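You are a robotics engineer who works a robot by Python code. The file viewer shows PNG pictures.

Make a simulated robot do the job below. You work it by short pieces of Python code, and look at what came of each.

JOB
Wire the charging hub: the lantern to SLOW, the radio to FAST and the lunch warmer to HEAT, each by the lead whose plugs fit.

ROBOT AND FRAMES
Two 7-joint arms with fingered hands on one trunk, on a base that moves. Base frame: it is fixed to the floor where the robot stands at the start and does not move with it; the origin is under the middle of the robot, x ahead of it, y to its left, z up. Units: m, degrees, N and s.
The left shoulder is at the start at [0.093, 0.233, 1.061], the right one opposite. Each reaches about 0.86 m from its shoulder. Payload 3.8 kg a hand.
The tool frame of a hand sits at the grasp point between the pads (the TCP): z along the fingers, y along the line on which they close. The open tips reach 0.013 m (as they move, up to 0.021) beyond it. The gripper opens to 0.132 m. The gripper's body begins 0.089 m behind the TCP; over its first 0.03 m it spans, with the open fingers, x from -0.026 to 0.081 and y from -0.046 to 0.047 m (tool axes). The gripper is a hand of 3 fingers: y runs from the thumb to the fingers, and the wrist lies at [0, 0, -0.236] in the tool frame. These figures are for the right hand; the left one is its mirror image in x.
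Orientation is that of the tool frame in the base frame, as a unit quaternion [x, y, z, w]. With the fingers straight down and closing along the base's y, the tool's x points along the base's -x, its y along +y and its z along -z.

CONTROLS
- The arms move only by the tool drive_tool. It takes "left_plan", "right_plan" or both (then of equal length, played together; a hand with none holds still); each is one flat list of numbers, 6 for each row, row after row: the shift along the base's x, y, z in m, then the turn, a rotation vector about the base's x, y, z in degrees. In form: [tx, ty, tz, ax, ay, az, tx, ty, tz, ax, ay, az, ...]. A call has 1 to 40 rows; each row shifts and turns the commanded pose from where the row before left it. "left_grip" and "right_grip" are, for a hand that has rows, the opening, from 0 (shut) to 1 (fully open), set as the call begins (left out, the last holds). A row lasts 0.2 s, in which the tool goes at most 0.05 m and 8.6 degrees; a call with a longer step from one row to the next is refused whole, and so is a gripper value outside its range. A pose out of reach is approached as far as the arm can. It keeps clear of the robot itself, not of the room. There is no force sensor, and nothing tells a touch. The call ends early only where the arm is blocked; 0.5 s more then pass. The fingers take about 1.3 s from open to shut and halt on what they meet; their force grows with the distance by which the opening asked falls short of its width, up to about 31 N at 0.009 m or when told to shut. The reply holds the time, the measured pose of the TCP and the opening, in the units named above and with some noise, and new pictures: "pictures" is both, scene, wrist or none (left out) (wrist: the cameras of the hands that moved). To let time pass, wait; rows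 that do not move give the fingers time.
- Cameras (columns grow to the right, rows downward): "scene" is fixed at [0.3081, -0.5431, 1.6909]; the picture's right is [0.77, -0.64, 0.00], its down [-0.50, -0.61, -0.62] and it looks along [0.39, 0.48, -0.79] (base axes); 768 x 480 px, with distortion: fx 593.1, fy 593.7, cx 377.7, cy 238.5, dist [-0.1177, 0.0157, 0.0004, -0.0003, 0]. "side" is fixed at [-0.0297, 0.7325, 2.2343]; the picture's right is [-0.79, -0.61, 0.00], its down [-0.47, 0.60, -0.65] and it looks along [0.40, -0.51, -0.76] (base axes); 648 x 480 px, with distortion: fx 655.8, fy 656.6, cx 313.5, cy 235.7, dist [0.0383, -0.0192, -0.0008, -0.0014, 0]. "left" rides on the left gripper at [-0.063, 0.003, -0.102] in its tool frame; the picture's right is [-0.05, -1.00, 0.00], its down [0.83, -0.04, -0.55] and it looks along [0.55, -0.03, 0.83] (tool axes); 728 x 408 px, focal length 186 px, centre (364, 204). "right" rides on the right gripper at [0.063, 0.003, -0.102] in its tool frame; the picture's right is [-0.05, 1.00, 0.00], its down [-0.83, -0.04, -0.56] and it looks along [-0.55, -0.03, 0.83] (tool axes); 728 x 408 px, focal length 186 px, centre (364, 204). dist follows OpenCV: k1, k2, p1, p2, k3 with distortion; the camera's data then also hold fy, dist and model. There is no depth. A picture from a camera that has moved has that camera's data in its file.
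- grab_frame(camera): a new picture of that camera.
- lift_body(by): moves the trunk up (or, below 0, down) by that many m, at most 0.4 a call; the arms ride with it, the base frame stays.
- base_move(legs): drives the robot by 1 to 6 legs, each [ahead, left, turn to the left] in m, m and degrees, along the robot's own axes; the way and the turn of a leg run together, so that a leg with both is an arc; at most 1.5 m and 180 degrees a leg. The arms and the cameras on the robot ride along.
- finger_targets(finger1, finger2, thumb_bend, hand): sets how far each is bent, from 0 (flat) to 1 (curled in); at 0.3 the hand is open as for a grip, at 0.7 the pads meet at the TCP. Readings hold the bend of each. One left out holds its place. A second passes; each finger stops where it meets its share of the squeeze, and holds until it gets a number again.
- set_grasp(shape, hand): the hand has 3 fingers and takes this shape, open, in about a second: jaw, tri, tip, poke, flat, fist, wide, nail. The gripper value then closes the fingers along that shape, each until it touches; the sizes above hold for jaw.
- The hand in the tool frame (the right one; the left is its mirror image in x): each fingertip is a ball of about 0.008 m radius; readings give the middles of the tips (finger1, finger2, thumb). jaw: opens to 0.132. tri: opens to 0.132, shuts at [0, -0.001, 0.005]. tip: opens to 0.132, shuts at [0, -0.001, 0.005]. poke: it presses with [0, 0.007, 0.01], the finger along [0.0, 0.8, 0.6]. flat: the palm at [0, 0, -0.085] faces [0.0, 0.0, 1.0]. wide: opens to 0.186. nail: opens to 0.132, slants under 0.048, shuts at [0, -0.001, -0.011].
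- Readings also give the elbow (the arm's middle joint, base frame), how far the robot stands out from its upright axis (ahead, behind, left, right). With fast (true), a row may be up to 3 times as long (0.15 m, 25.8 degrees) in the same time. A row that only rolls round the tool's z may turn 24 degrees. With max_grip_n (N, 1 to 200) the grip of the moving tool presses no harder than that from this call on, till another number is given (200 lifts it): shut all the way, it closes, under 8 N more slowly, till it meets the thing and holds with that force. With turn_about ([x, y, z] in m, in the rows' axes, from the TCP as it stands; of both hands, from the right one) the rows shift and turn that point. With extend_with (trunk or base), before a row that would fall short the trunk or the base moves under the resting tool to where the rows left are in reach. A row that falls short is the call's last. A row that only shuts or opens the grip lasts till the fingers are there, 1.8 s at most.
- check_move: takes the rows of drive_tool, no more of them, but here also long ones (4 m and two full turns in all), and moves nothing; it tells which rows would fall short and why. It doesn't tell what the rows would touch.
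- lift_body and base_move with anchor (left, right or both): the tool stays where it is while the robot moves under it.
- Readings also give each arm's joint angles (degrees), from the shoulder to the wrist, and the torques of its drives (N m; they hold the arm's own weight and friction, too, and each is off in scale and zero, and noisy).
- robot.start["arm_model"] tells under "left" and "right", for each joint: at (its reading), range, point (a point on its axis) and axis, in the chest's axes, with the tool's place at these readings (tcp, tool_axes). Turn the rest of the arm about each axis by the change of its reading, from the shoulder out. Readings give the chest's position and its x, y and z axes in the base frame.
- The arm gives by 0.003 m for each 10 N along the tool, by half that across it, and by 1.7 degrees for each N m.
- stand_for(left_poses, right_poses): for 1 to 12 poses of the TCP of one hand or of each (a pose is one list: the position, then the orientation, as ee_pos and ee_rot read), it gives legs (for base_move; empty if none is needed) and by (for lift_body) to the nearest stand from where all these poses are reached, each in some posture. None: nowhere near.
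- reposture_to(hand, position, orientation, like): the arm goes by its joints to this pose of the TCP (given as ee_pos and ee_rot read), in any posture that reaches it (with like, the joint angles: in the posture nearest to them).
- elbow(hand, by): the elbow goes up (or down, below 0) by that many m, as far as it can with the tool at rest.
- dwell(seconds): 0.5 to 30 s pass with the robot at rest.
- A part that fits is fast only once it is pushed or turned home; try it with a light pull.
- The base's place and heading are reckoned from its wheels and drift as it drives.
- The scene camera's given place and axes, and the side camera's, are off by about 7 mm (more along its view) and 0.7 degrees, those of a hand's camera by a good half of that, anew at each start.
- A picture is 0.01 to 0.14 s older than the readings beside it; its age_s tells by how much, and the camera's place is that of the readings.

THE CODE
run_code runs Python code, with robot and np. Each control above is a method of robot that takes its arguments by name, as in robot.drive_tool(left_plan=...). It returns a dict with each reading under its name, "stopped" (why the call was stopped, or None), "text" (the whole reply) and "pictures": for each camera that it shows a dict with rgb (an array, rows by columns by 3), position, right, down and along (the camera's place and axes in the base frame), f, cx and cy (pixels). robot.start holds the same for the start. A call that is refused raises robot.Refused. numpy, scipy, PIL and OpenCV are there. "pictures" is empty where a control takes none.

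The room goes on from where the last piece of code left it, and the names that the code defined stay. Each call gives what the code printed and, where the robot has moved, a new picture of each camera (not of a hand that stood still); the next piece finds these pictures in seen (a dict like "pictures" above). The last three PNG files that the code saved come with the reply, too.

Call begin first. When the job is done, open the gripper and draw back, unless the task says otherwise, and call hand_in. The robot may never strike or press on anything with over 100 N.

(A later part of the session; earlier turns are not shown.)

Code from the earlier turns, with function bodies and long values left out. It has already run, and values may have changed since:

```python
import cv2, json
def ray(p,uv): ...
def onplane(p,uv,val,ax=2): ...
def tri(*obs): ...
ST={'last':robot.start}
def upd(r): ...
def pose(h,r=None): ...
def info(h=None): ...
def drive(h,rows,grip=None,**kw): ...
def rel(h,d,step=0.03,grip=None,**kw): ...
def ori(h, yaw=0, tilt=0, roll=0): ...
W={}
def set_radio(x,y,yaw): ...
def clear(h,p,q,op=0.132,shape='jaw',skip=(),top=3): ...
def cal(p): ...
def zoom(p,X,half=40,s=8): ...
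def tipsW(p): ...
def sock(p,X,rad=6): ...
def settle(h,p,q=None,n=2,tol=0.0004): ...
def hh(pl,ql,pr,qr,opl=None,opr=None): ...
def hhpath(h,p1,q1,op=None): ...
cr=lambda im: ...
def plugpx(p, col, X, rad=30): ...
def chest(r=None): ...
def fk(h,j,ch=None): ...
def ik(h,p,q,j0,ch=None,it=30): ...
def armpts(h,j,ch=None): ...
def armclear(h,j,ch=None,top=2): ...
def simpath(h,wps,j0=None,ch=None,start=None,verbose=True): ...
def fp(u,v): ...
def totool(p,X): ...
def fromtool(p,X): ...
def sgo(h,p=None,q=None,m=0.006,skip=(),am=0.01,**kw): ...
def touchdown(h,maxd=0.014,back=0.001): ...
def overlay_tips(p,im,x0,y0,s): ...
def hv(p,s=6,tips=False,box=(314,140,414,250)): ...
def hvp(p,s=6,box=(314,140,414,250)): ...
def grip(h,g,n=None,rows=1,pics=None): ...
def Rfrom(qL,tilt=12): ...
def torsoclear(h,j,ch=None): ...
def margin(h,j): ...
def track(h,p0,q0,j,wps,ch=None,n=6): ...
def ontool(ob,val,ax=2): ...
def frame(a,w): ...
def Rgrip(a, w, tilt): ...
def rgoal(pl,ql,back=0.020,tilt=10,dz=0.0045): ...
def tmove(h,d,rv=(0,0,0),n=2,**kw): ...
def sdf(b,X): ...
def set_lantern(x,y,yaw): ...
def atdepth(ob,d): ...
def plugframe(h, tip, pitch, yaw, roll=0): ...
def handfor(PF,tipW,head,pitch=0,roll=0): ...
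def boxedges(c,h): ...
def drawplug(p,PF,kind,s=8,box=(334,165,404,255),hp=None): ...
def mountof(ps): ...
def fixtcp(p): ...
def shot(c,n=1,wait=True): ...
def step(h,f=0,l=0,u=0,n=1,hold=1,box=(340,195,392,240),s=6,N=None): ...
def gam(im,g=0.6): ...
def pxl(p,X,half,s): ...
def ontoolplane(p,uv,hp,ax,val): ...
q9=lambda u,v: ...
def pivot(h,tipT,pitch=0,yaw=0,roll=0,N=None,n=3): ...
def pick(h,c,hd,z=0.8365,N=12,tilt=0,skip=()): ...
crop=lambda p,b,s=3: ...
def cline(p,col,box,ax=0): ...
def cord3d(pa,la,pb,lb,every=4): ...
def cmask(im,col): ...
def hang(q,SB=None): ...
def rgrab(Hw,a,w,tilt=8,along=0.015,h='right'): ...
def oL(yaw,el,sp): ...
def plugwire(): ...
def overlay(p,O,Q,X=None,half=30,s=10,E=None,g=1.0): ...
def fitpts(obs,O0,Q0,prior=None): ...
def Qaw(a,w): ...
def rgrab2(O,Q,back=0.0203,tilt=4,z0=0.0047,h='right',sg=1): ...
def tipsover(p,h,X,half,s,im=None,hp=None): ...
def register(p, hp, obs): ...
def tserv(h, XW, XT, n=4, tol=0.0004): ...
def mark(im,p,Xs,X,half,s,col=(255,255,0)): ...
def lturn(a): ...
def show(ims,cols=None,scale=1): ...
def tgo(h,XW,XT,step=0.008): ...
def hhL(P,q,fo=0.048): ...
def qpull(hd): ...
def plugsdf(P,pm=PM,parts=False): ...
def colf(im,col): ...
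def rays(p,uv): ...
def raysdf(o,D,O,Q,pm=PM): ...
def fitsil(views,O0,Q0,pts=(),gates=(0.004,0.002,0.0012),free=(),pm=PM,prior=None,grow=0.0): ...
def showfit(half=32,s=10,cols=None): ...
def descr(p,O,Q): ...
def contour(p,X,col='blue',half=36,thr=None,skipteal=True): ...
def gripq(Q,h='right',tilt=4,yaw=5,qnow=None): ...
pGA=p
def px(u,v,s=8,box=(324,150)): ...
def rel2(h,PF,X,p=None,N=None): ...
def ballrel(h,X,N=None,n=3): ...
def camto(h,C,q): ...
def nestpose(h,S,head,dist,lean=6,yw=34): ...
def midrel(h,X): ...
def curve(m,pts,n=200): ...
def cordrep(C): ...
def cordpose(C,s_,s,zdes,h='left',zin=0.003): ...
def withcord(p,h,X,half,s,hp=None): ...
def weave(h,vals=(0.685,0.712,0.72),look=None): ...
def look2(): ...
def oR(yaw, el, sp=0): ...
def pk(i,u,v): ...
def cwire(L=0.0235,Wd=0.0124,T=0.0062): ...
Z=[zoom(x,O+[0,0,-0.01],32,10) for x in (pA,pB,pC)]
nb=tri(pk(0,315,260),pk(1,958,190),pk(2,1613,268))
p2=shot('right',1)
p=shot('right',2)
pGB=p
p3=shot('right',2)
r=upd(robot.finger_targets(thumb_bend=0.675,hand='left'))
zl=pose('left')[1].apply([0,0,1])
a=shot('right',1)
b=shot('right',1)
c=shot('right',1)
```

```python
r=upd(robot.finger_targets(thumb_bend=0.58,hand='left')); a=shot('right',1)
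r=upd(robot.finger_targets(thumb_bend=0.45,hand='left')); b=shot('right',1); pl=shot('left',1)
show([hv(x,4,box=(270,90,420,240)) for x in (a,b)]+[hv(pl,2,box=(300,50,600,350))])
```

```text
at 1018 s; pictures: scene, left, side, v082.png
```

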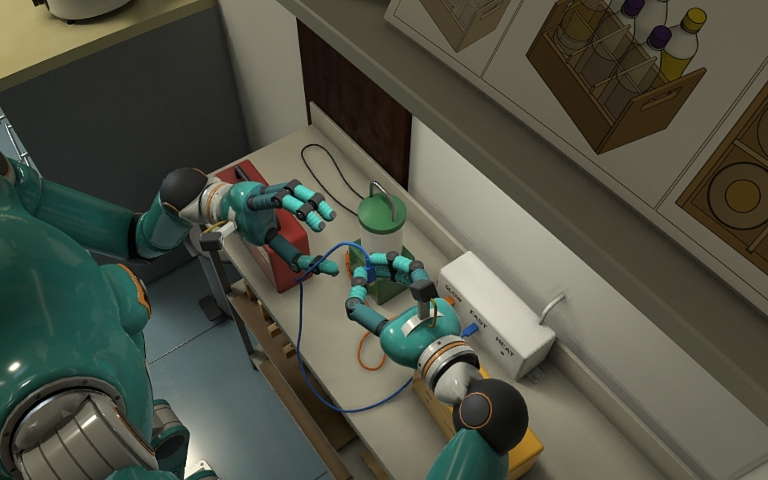

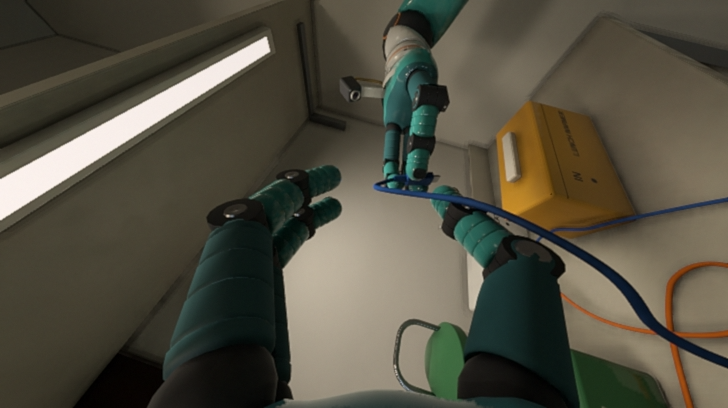

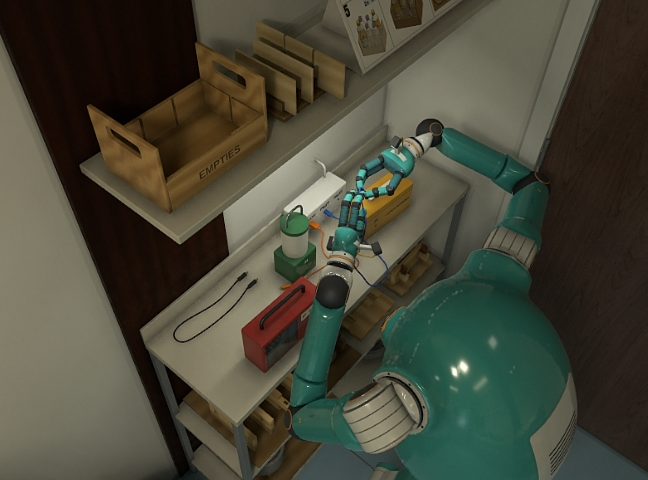

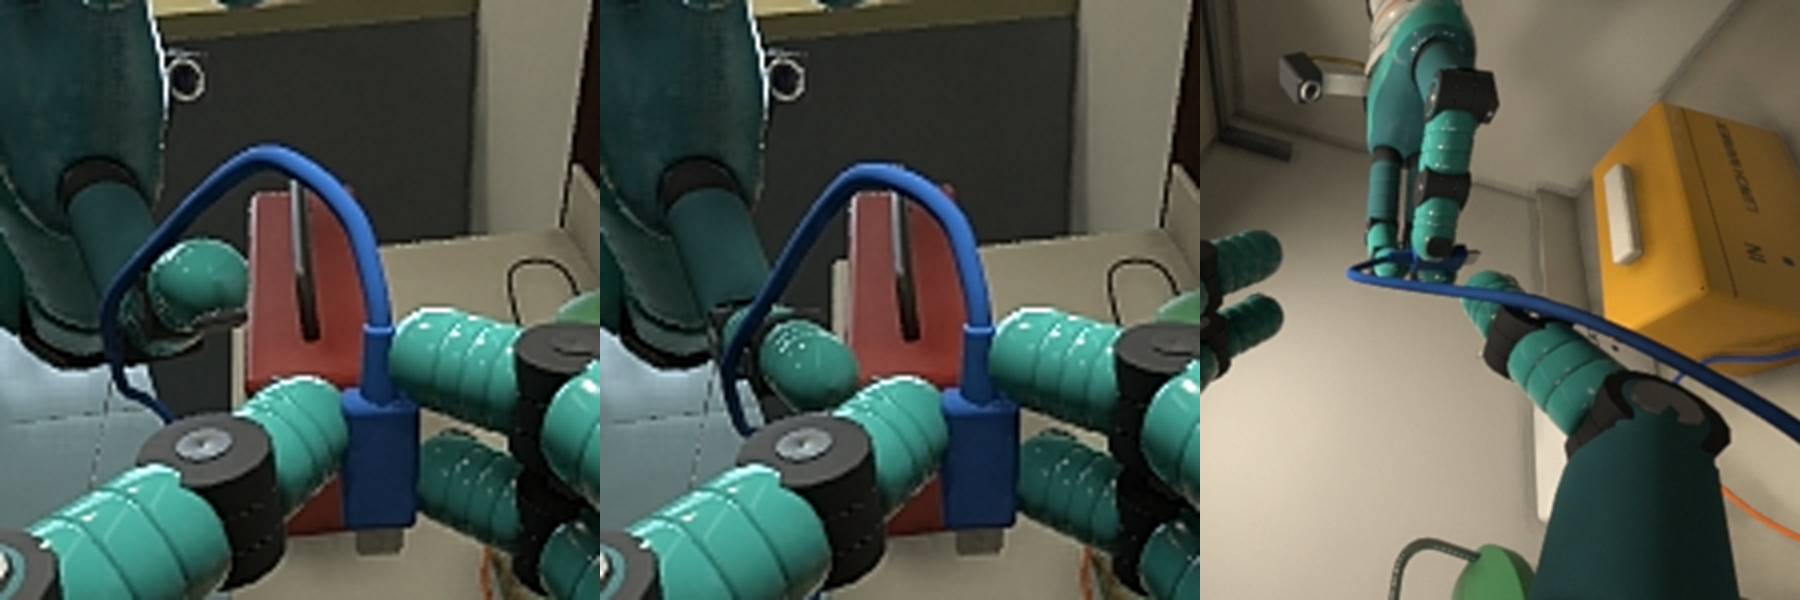

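```python
sgo('left',(0.535,-0.12,1.135),oL(-72,-5,-100),step=0.01,astep=3)
sgo('left',(0.53,-0.04,1.16),oL(-80,15,-80),step=0.02,astep=5)
p=shot('right',3); info()
show([hv(x,10,box=(340,165,392,235)) for x in (pGA,pGB,p)])
```

```text
left pos [ 0.5294 -0.0417  1.1601] z [ 0.1647 -0.9514 -0.2603] y [-0.1317 -0.2827  0.9501] open 0.0606 bend [0.6, 0.6, 0.46] 
   j [72.8, 42.8, -13.4, 132.1, 84.4, -63.4, -1.1] elb [0.4699, 0.3855, 0.9981] t 1021.4
right pos [ 0.5589 -0.225   1.0952] z [ 0.1511  0.9677 -0.2016] y [ 0.988  -0.1543 -0.0003] open 0.0096 bend [0.69, 0.68, 0.67] 
   j [23.9, 74.6, 16.6, 113.0, 144.5, -64.0, 33.0] elb [0.2621, -0.5478, 1.0322] t 1021.4
at 1021 s; pictures: scene, left, side, v083.png
```

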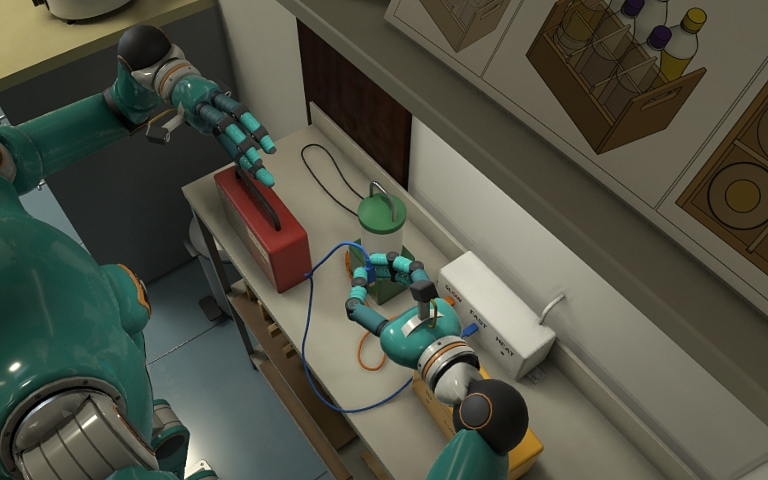

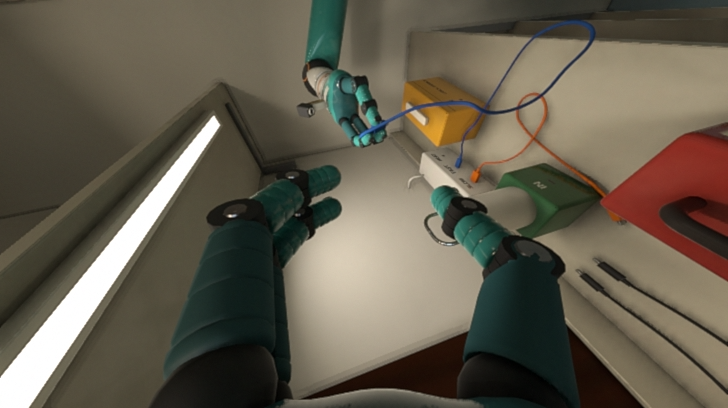

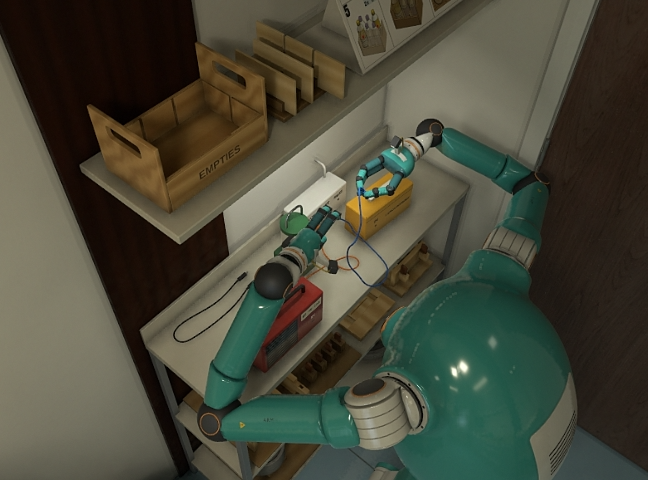

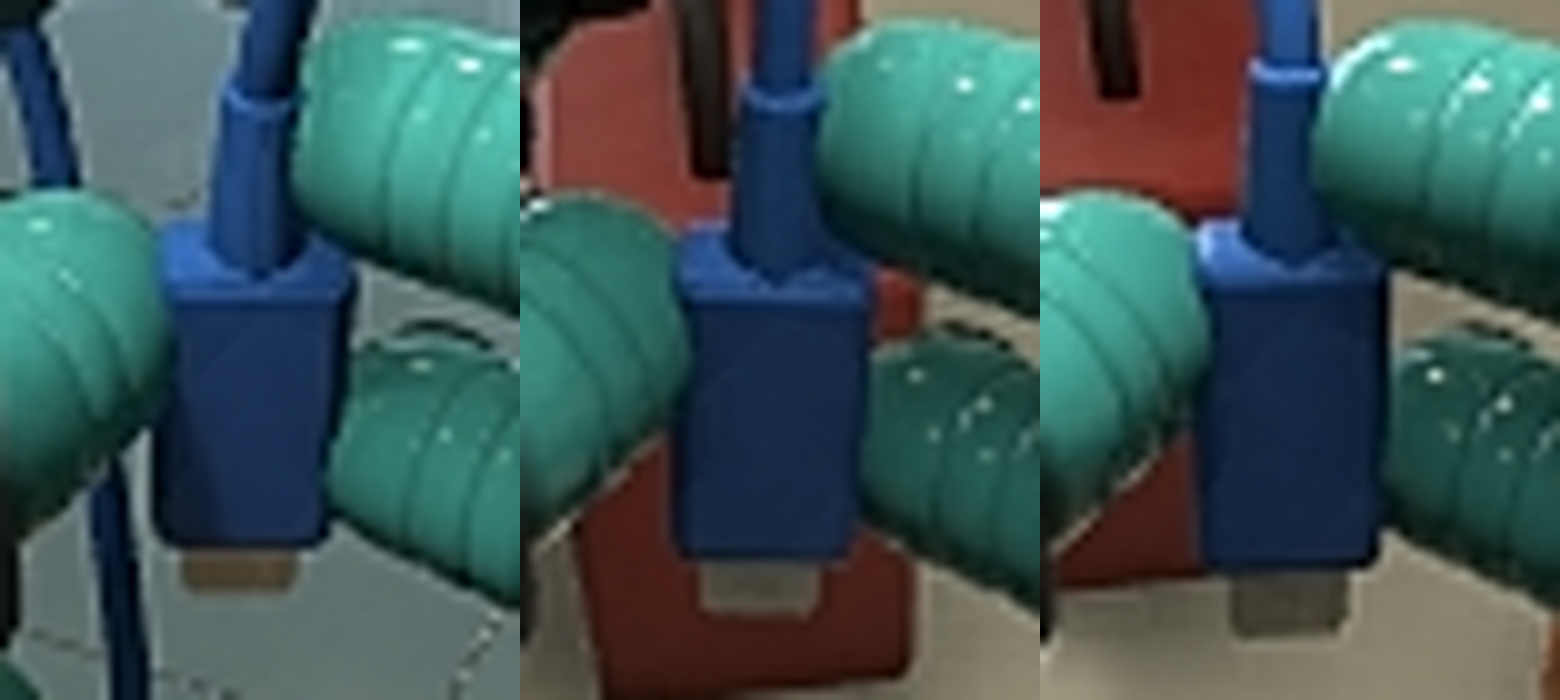

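```python
print(W['radio'],W['rhandle'])
RIN=np.array([0.522,0.022,0.861])
way=[(np.array([0.54,-0.19,1.07]),ori('right',-30,-45,30)),(np.array([0.50,-0.12,1.02]),ori('right',0,0)),(np.array([0.47,0.0,0.95]),ori('right',0,0)),(np.array([0.498,0.024,0.865]),ori('right',0,0))]
for k in range(1,5): print(simpath('right',way[:k],verbose=False))
for t in (0,3,8): print(t,clear('right',way[-1][0],ori('right',0,t),0.008))
print((pose('right')[1].inv()*way[0][1]).magnitude()*57.3,(way[0][1].inv()*way[1][1]).magnitude()*57.3,(pose('right')[1].inv()*way[1][1]).magnitude()*57.3)
```

```text
(array([0.572, 0.092, 0.887]), array([0.036, 0.107, 0.06 ]), -5) (array([0.572, 0.092, 0.96 ]), array([0.008, 0.07 , 0.025]), -5)
(array([  69.3881,   61.7462,  -12.0829,   96.049 ,  131.8518, -109.2504,
         -8.7094]), np.float64(5.8928469421583595e-06), (0.051, 'rwall'))
(array([  96.4471,   53.9455,  -39.7048,  125.5066,  105.3386, -114.1458,
          5.3063]), np.float64(1.0255983752476508e-05), (0.066, 'shelf'))
(array([  98.8495,   32.9325,  -54.2387,  121.5441,   92.0074, -108.215 ,
         18.3266]), np.float64(1.5746564189542887e-06), (0.092, 'shelf'))
(array([  92.4639,   29.4767,  -63.0642,  113.8204,   78.8719, -101.7187,
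         10.6044]), np.float64(5.152094820425709e-07), (0.073, 'warmer'))
0 [(0.0106, 'radio'), (0.0314, 'rhandle'), (0.0335, 'table')]
3 [(0.0126, 'radio'), (0.0329, 'table'), (0.0375, 'rhandle')]
8 [(0.0123, 'radio'), (0.0319, 'table'), (0.0475, 'rhandle')]
72.77531461405871 54.85111236898901 119.48743985629626
at 1021 s; pictures: none, as the robot has not moved
```

```python
sgo('left',(0.60,0.08,1.15),oL(-80,30,-60),step=0.025,astep=5)
sgo('right',(0.55,-0.20,1.07),ori('right',-65,-55),step=0.015,astep=5)
sgo('right',(0.53,-0.16,1.03),ori('right',-30,-20),step=0.015,astep=5); a=shot('right',1)
sgo('right',(0.49,-0.08,0.98),ori('right',-5,0),step=0.015,astep=5); b=shot('right',2)
sgo('right',(0.47,-0.01,0.94),ori('right',-3,0),step=0.015,astep=5); c=shot('right',2)
show([hv(x,3,box=(264,50,464,270)) for x in (a,b,c)])
```

```text
goto err right [-0.003   0.      0.0001] 0.32977917380997124
at 1033 s; pictures: scene, right, left, side, v084.png
```

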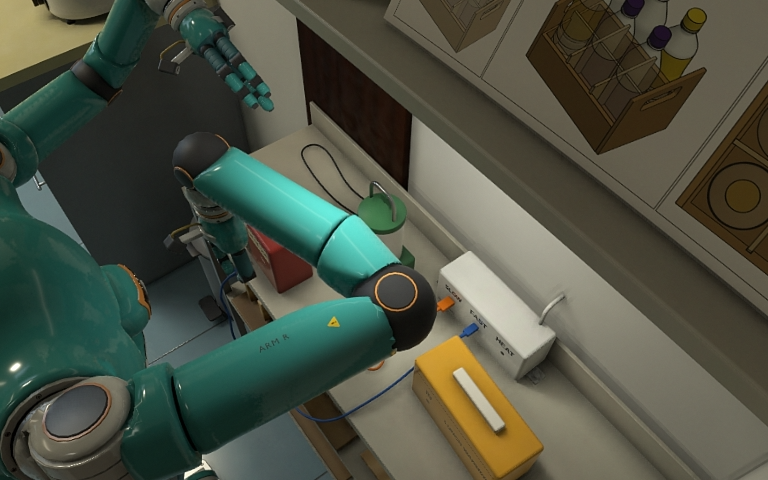

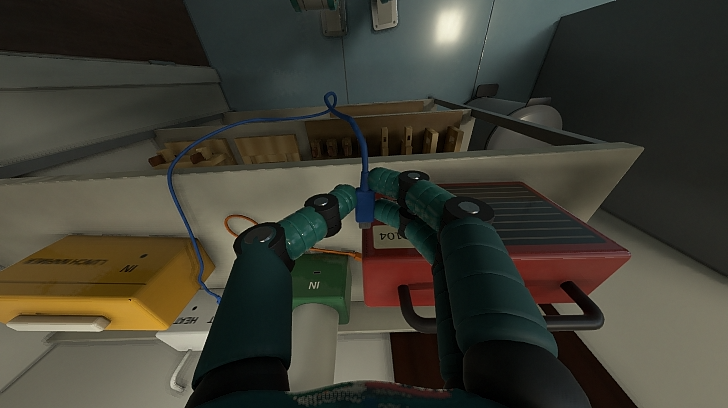

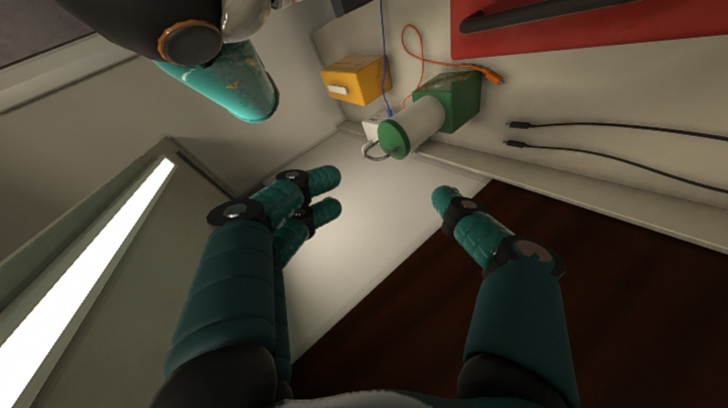

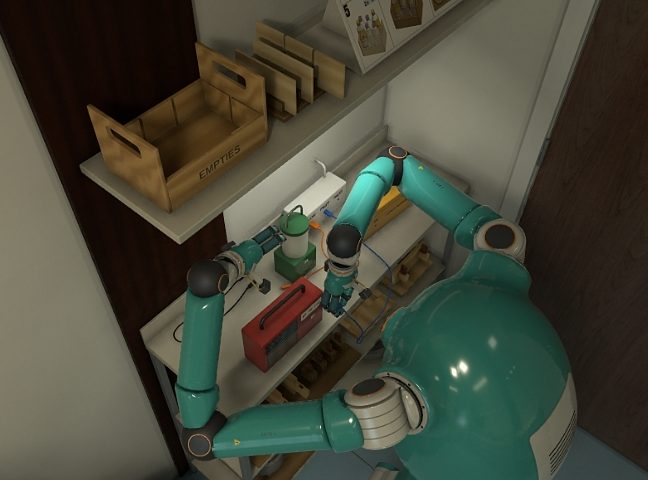

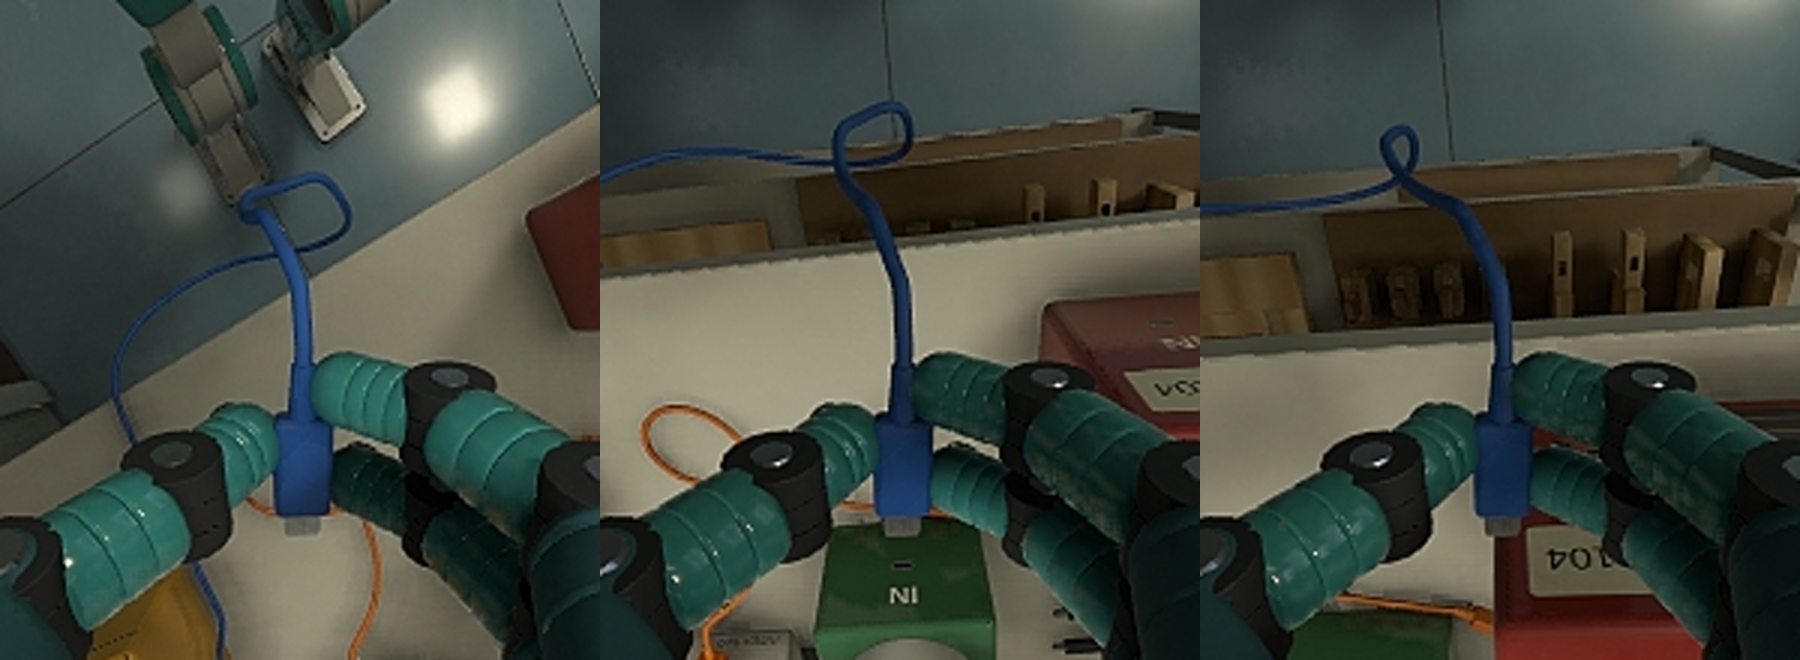

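```python
q=ori('right',-3,0); V=[]
for P_ in ((0.465,0.0,0.875),(0.465,0.04,0.865),(0.483,0.02,0.858)):
    sgo('right',P_,q,step=0.012); upd(robot.dwell(seconds=0.4)); V.append(shot('right',3))
Z=[zoom(x,RIN,30,10) for x in V]; m=[z[1] for z in Z]
show([gam(z[0],0.6) for z in Z]); show([gam(cv2.resize(V[0]['rgb'][100:408,250:728],None,fx=4,fy=4,interpolation=cv2.INTER_CUBIC),0.6)])
```

```text
Traceback (most recent call last):
  File "code243", line 3, in <module>
    sgo('right',P_,q,step=0.012); upd(robot.dwell(seconds=0.4)); V.append(shot('right',3))
                                      ~~~~~~~~~~~^^^^^^^^^^^^^
Refused: 0.4 is not a number from 0.5 to 30
at 1034 s; pictures: scene, right, side
```

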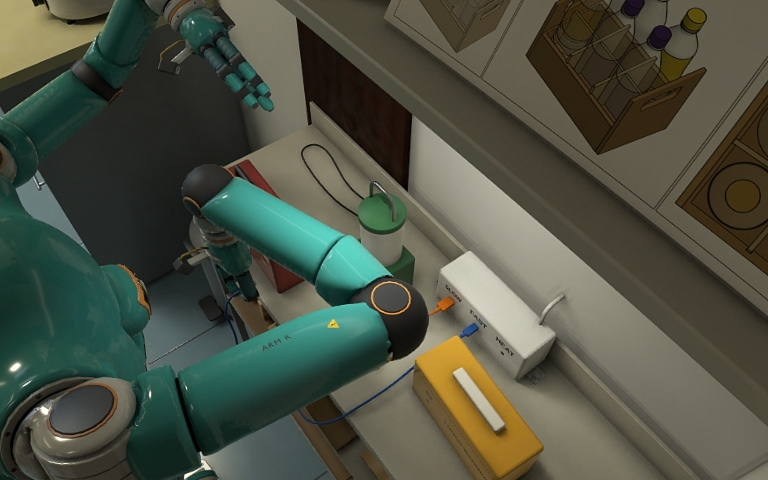

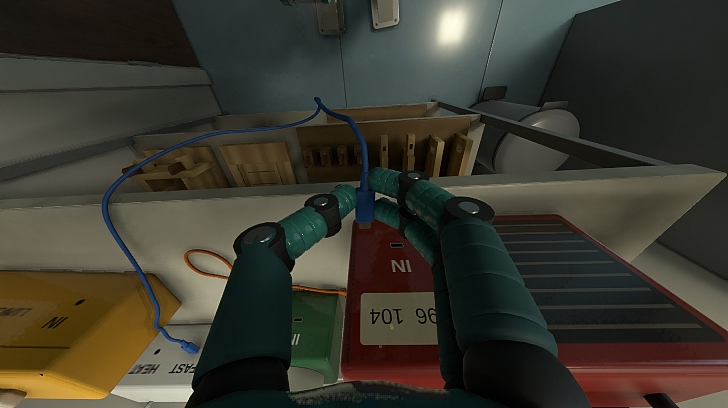

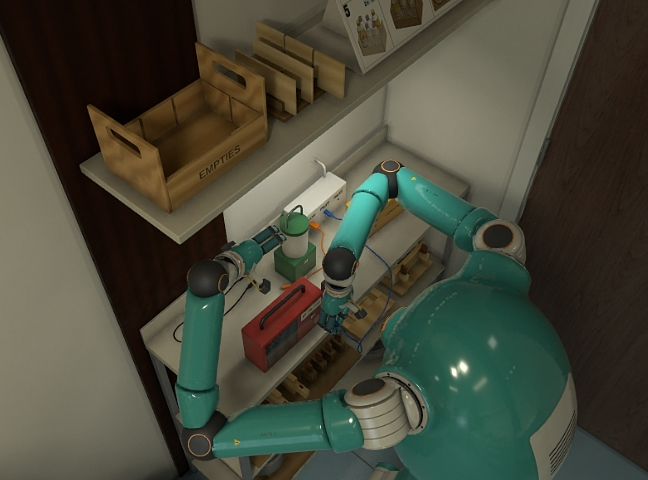

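```python
V=[shot('right',3)]
for P_ in ((0.465,0.05,0.865),(0.483,0.025,0.858)):
    sgo('right',P_,q,step=0.012); upd(robot.dwell(seconds=0.5)); V.append(shot('right',3))
Z=[zoom(x,RIN,30,10) for x in V]; m=[z[1] for z in Z]
show([gam(z[0],0.6) for z in Z]); show([gam(cv2.resize(V[0]['rgb'][150:408,300:728],None,fx=4,fy=4,interpolation=cv2.INTER_CUBIC),0.6)])
```

```text
at 1039 s; pictures: scene, right, side, v085.png, v086.png
```

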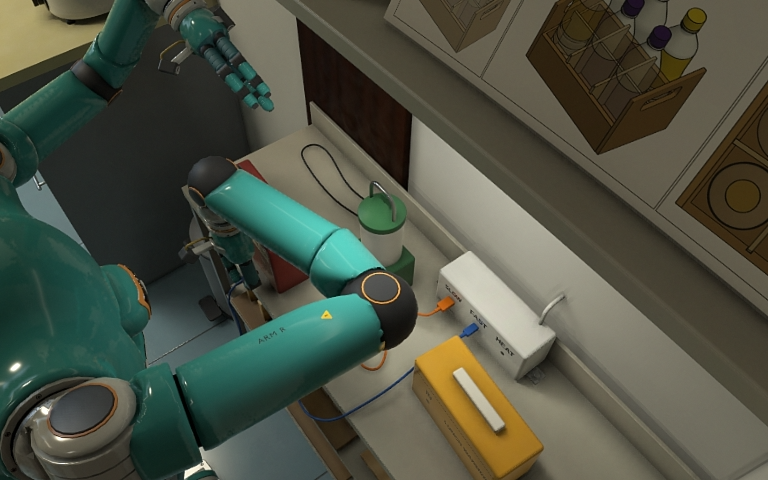

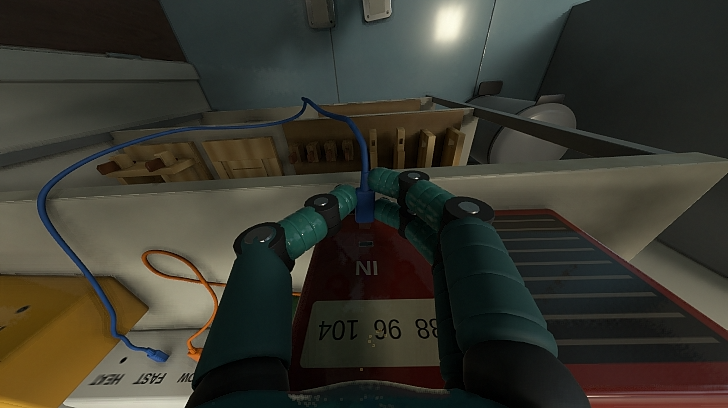

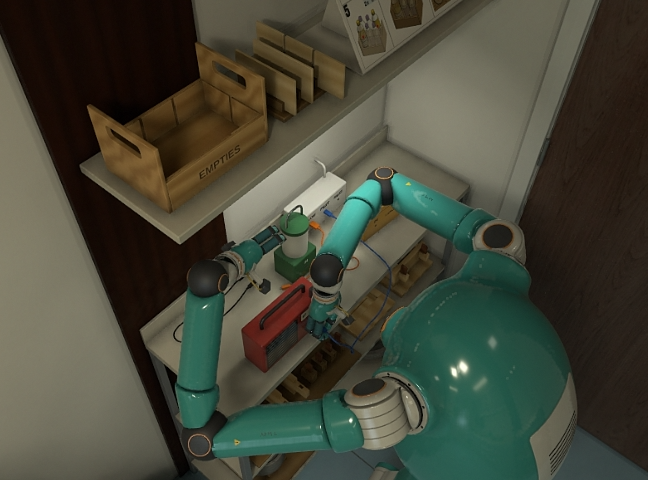

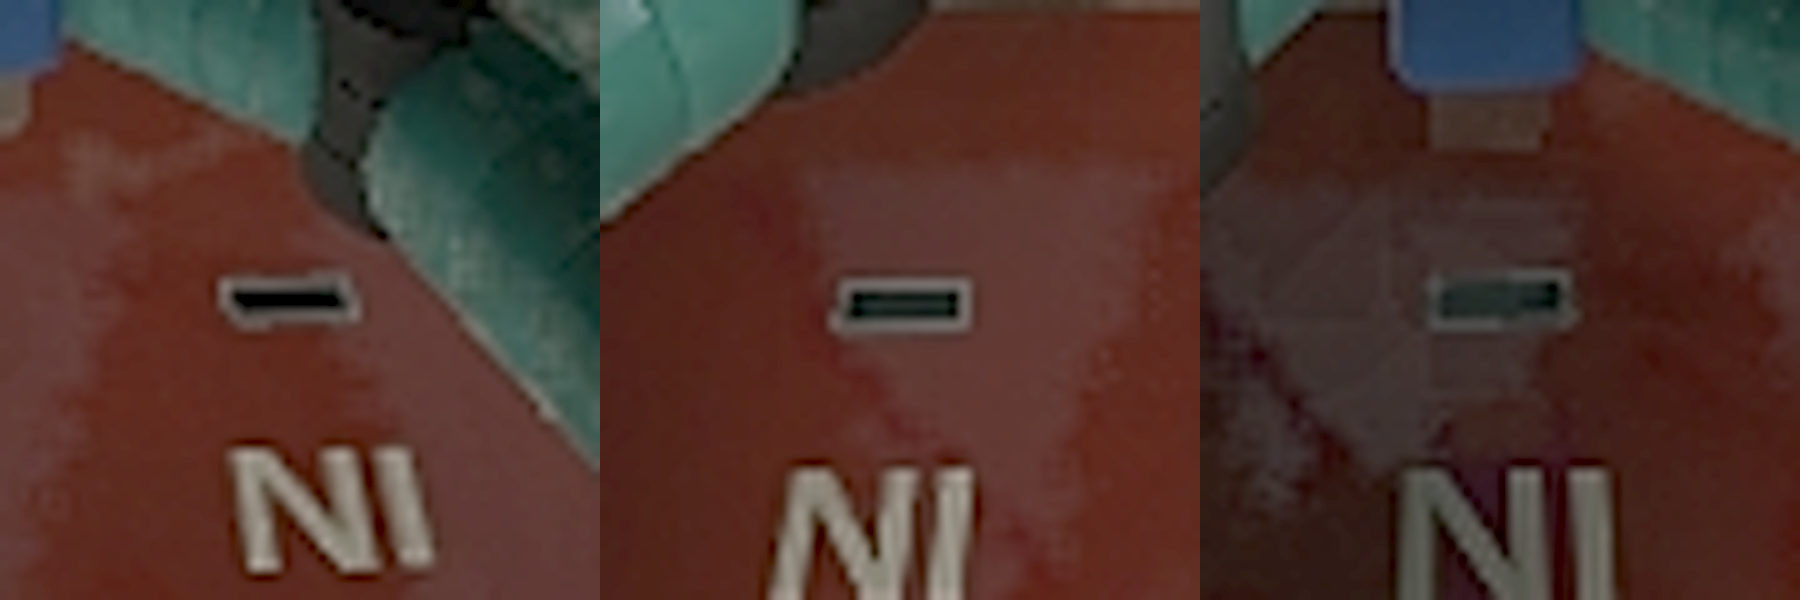

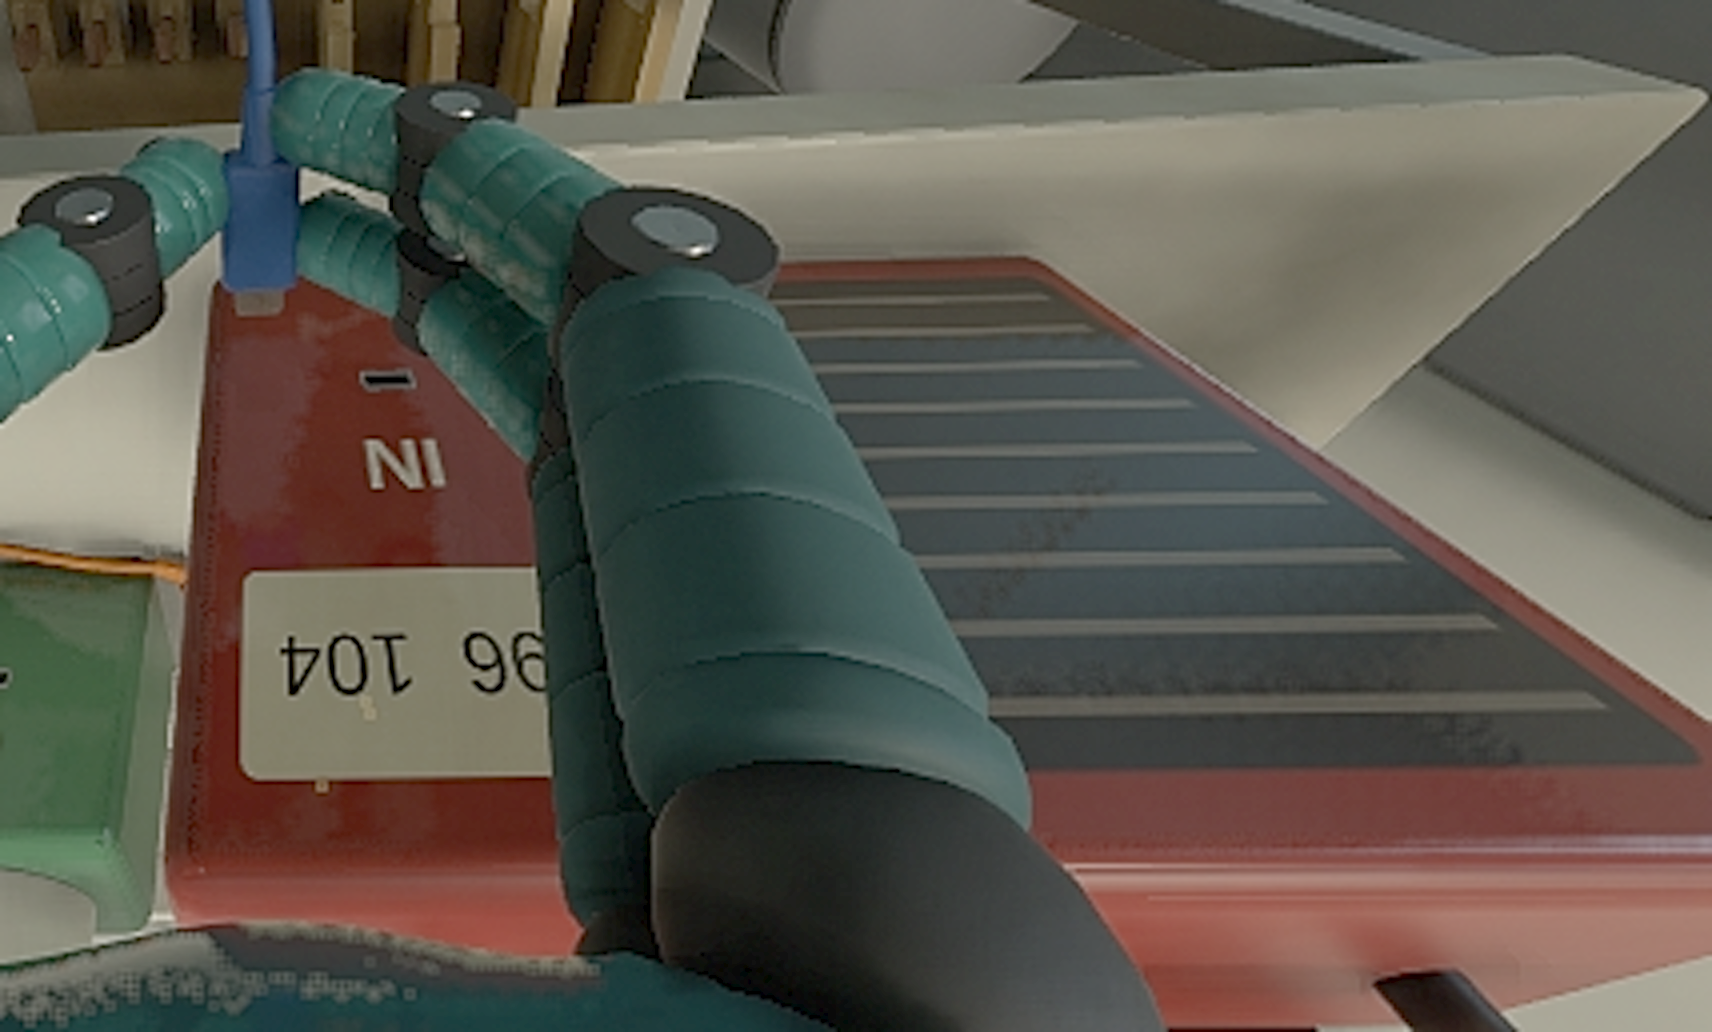

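```python
def pk(i,u,v,w=600): return m[i](u-w*i,v)
RI=tri(pk(0,288,300),pk(1,904,305),pk(2,1502,298)); print(RI); RIN=RI[0]
pc=cal(V[0])
def f4(u,v): return (300+(u+.5)/4-.5,150+(v+.5)/4-.5)
for a_,b_ in (((890,557),(1400,555)),((965,628),(1490,623)),((995,706),(1600,700)),((250,573),(535,567)),((260,779),(545,776)),((1030,770),(1695,762))):
    A_=onplane(pc,f4(*a_),0.9); B_=onplane(pc,f4(*b_),0.9); d=B_-A_; print(np.degrees(np.arctan2(d[1],d[0]))-90)
for uv in ((170,880),(1030,260),(215,283)): 
    o,v=ray(pc,f4(*uv)); nR=np.array([np.cos(np.radians(-4.5)),np.sin(np.radians(-4.5)),0]); print(o+v*((RIN-o)@nR)/(v@nR))
pl=shot('left',2); show([gam(cv2.resize(pl['rgb'][0:200,400:728],None,fx=4,fy=4),0.7)])
```

```text
(array([0.5238, 0.021 , 0.8585]), [[0.4, -0.0], [0.4, -0.1], [-0.8, 0.1]])
-5.32349763818641
-4.644527702063257
-4.440067955178137
-3.571064310022294
-4.184450225834155
-3.972528627992304
[ 0.5208 -0.0179  0.9416]
[0.5371 0.1892 0.8208]
[ 0.5208 -0.0179  0.8245]
at 1040 s; pictures: scene, side, v087.png
```

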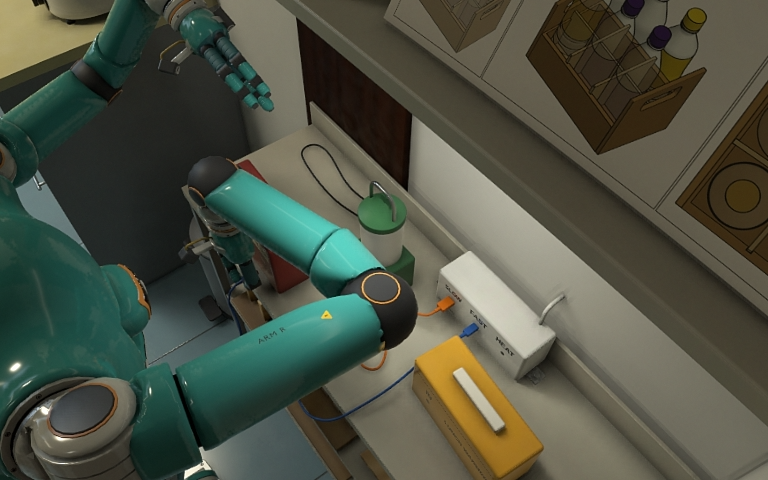

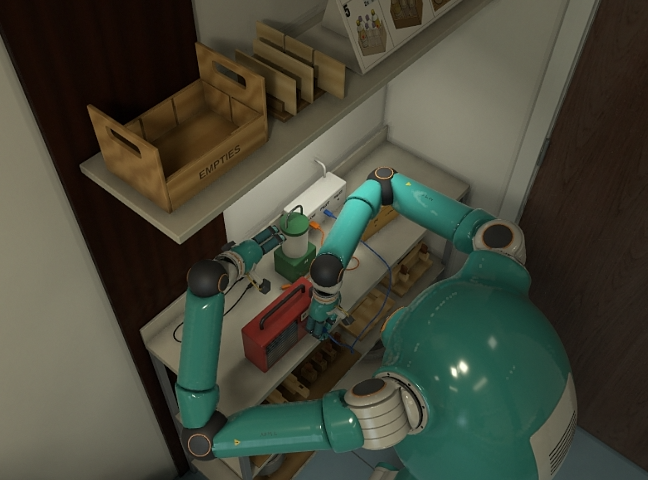

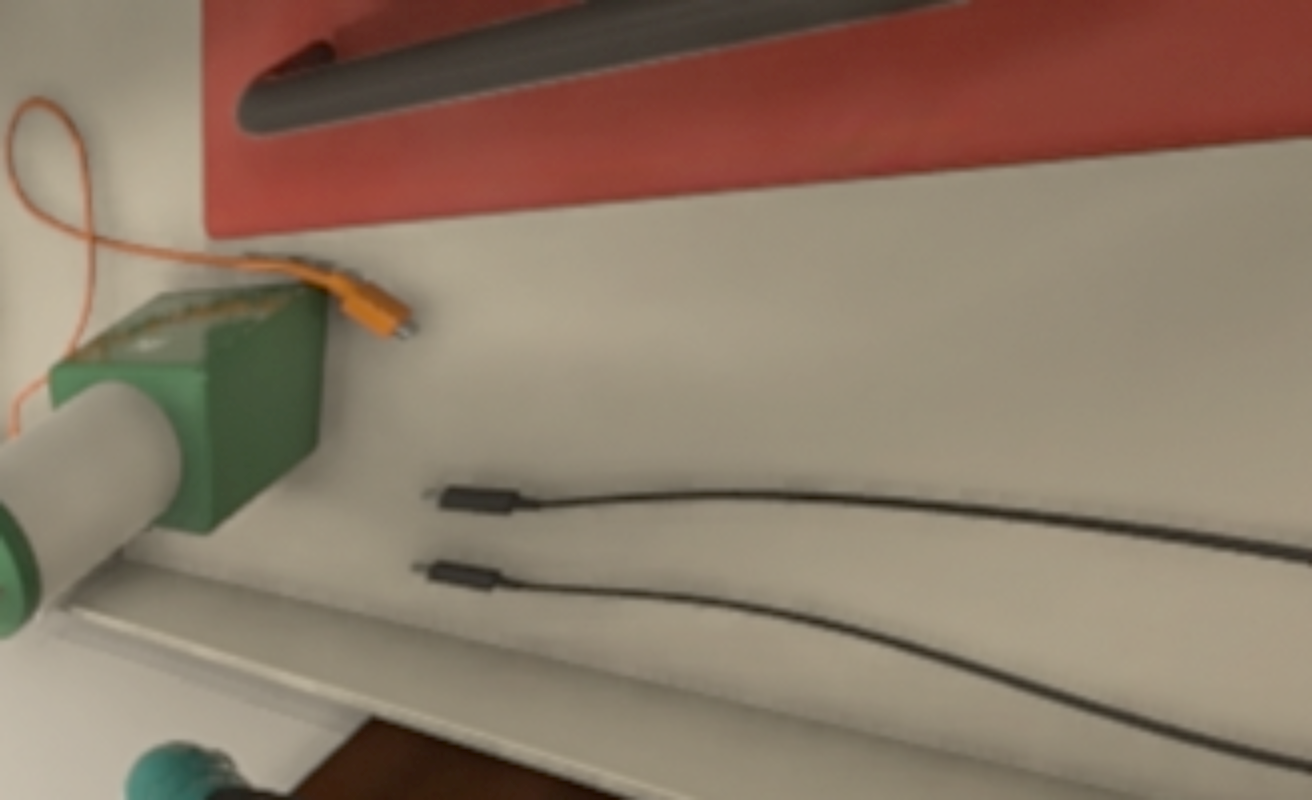

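```python
HR=-4.4; nR=np.array([np.cos(np.radians(HR)),np.sin(np.radians(HR)),0]); lR=np.array([-nR[1],nR[0],0])
for uv in ((400+212/4,238/4),(400+700/4,194/4),(400+1300/4,140/4)):
    X=onplane(cal(pl),uv,0.944); print(X,(X-RIN)@nR,(X-RIN)@lR)
cR=RIN+0.036*nR+0.065*lR; set_radio(cR[0],cR[1],HR); print(cR)
for yw,t,rl in ((-184,14,0),(-184,14,-20),(-170,15,-20),(-160,20,-20),(-184,14,20)):
    q=ori('left',yw,t,rl); P=RIN+0.074*nR+[0,0,0.012]+0.008*nR-q.apply([0.012,0.008,0.005])
    way=[(np.array([0.66,0.06,1.05]),ori('left',-130,15)),(P+[0.03,0,0.08],q),(P,q)]
    print(yw,t,rl,P.round(3),clear('left',P,q,0.0),simpath('left',way,verbose=False),hh(P,q,np.array([0.50,0.023,0.863]),ori('right',0,0),0,0.008))
```

```text
[ 0.591  -0.0145  0.944 ] 0.06974401345080068 -0.03025063061366512
[0.5994 0.0947 0.944 ] 0.06975397464330878 0.07922338761026855
[0.6043 0.1572 0.944 ] 0.06977134169930327 0.14193820247252967
[0.5647 0.0831 0.8585]
-184 14 0 [0.618 0.006 0.872] [(0.002, 'radio'), (0.0251, 'lbase'), (0.0257, 'ltop')] (array([  81.9583,   38.6194,  -46.2968,   95.0306,   88.3472, -109.8834,
       -170.3343]), np.float64(0.18943584504262273), (0.036, 'rhandle')) 0.07110991154230836
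-184 14 -20 [0.618 0.006 0.87 ] [(-0.0354, 'lhandle'), (-0.026, 'ltop'), (0.002, 'radio')] (array([ 104.828 ,   25.4637,  -73.8354,   92.0423,   91.5509, -108.777 ,
       -170.5187]), np.float64(0.11785896217214852), (0.06, 'lhandle')) 0.08033602205505333
-170 15 -20 [0.62  0.009 0.869] [(-0.0218, 'lhandle'), (-0.0189, 'ltop'), (0.002, 'radio')] (array([  98.9765,   24.4555,  -64.5111,   83.888 ,   90.291 , -114.1794,
       -167.2757]), np.float64(0.09217171911900911), (0.022, 'lhandle')) 0.08033602205505333
-160 20 -20 [0.62  0.012 0.868] [(0.002, 'radio'), (0.0039, 'ltop'), (0.0099, 'lhandle')] (array([  96.9018,   24.0046,  -60.4717,   73.2022,   92.8476, -114.4682,
       -169.4815]), np.float64(0.06338077834821482), (0.012, 'lhandle')) 0.08033602205505333
-184 14 20 [0.618 0.007 0.875] [(0.002, 'radio'), (0.0386, 'table'), (0.0433, 'rhandle')] (array([  58.2713,   39.9218,  -21.5817,  100.4895,   86.9744, -107.2617,
       -170.4675]), np.float64(0.2913267357678664), (0.047, 'radio')) 0.0803354476145404
at 1040 s; pictures: none, as the robot has not moved
```

```python
FB=np.array([0,0.074,0.005])  # middle between the two open finger tips
for t,rl in ((15,-5),(15,5),(25,6),(25,10)):
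    q=ori('left',HR-90,t,rl); P=RIN+(0.072+0.008+0.003)*nR+[0,0,0.008]+0.004*lR-q.apply(FB)
    way=[(P+[0.02,0.02,0.14],q),(P,q)]
    print(t,rl,q.apply([0,0,-1]).round(2),P.round(3),clear('left',P,q,0.132),simpath('left',way,verbose=False),hh(P,q,np.array([0.50,0.023,0.863]),ori('right',0,0),0.132,0.008))
```

```text
15 -5 [0.1  0.25 0.96] [0.681 0.014 0.865] [(-0.005, 'radio'), (0.0271, 'table'), (0.0348, 'rhandle')] (array([  86.4298,   31.406 ,  -45.1429,   77.2158,   78.6467,  -96.783 ,
       -126.8379]), np.float64(2.2992137463852124e-06), (0.034, 'rhandle')) 0.0711759466648016
15 5 [-0.06  0.26  0.96] [0.68  0.014 0.878] [(-0.0082, 'radio'), (0.0269, 'rhandle'), (0.037, 'table')] (array([  84.5891,   35.4948,  -45.5881,   89.5801,   73.0165,  -92.5809,
       -121.8818]), np.float64(1.7005121739889934e-06), (0.039, 'rhandle')) 0.06850088967138798
25 6 [-0.06  0.43  0.9 ] [0.68  0.015 0.879] [(-0.0087, 'radio'), (0.0267, 'rhandle'), (0.035, 'table')] (array([  77.9571,   37.3892,  -38.9761,   92.3023,   75.1278,  -87.1917,
       -126.5391]), np.float64(1.5585868789736447e-06), (0.038, 'rhandle')) 0.06834936199575442
25 10 [-0.12  0.43  0.89] [0.679 0.015 0.884] [(-0.0102, 'radio'), (0.024, 'rhandle'), (0.0351, 'table')] (array([  77.0562,   38.7845,  -39.1317,   96.6034,   72.5149,  -85.3394,
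       -125.2276]), np.float64(1.443855879557113e-06), (0.039, 'rhandle')) 0.06707855103821601
at 1040 s; pictures: none, as the robot has not moved
```

```python
qb=ori('left',HR-90,20,-16); Pb=RIN+(0.072+0.008)*nR+[0,0,0.004]+0.004*lR-qb.apply(FB)
print(Pb,clear('left',Pb+0.003*nR,qb,0.132,top=5),simpath('left',[(Pb+[0.02,0.02,0.14],qb),(Pb,qb)],verbose=False))
upd(robot.set_grasp(shape='jaw',hand='left')); drive('left',[[0]*6],1.0,max_grip_n=200)
r=upd(robot.finger_targets(thumb_bend=0.6,hand='left')); print(r['left_fingertips'],r['left_opening'])
ST['last']['left_opening']=0.132
sgo('left',Pb+[0.015,0.03,0.16],qb,step=0.025,astep=6)
ST['last']['left_opening']=0.132
sgo('left',Pb+0.018*nR+[0,0,0.02],qb,step=0.015,astep=6)
pl=shot('left',2); info()
```

```text
[0.6762 0.015  0.8467] [(-0.0047, 'table'), (-0.0023, 'radio'), (0.0232, 'wall'), (0.0344, 'splash'), (0.0458, 'rhandle')] (array([  85.5732,   27.7984,  -42.3243,   64.5874,   84.6061,  -99.57  ,
       -132.8857]), np.float64(3.1963272162430568e-06), (0.014, 'wall'))
[[-0.0127, 0.074, 0.0054], [0.0116, 0.0737, 0.0054], [0.0004, -0.0346, 0.0074]] 0.0948
arm near (0.014, 'wall')
arm near (0.014, 'wall')
left pos [0.6924 0.0143 0.8664] z [-0.2866 -0.326  -0.9009] y [-0.9579  0.0806  0.2756] open 0.0845 bend [0.3, 0.3, 0.6] 
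   j [94.1, 31.0, -54.8, 58.7, 96.9, -93.9, -136.1] elb [0.5285, 0.2754, 1.0586] t 1048.6
right pos [0.4841 0.0254 0.8594] z [ 0.004  -0.0001 -1.    ] y [0.056  0.9984 0.0001] open 0.0096 bend [0.69, 0.68, 0.67] 
   j [101.0, 32.5, -72.9, 116.5, 83.7, -91.7, 18.4] elb [0.5332, -0.2719, 1.0905] t 1048.6
at 1049 s; pictures: scene, left, side
```

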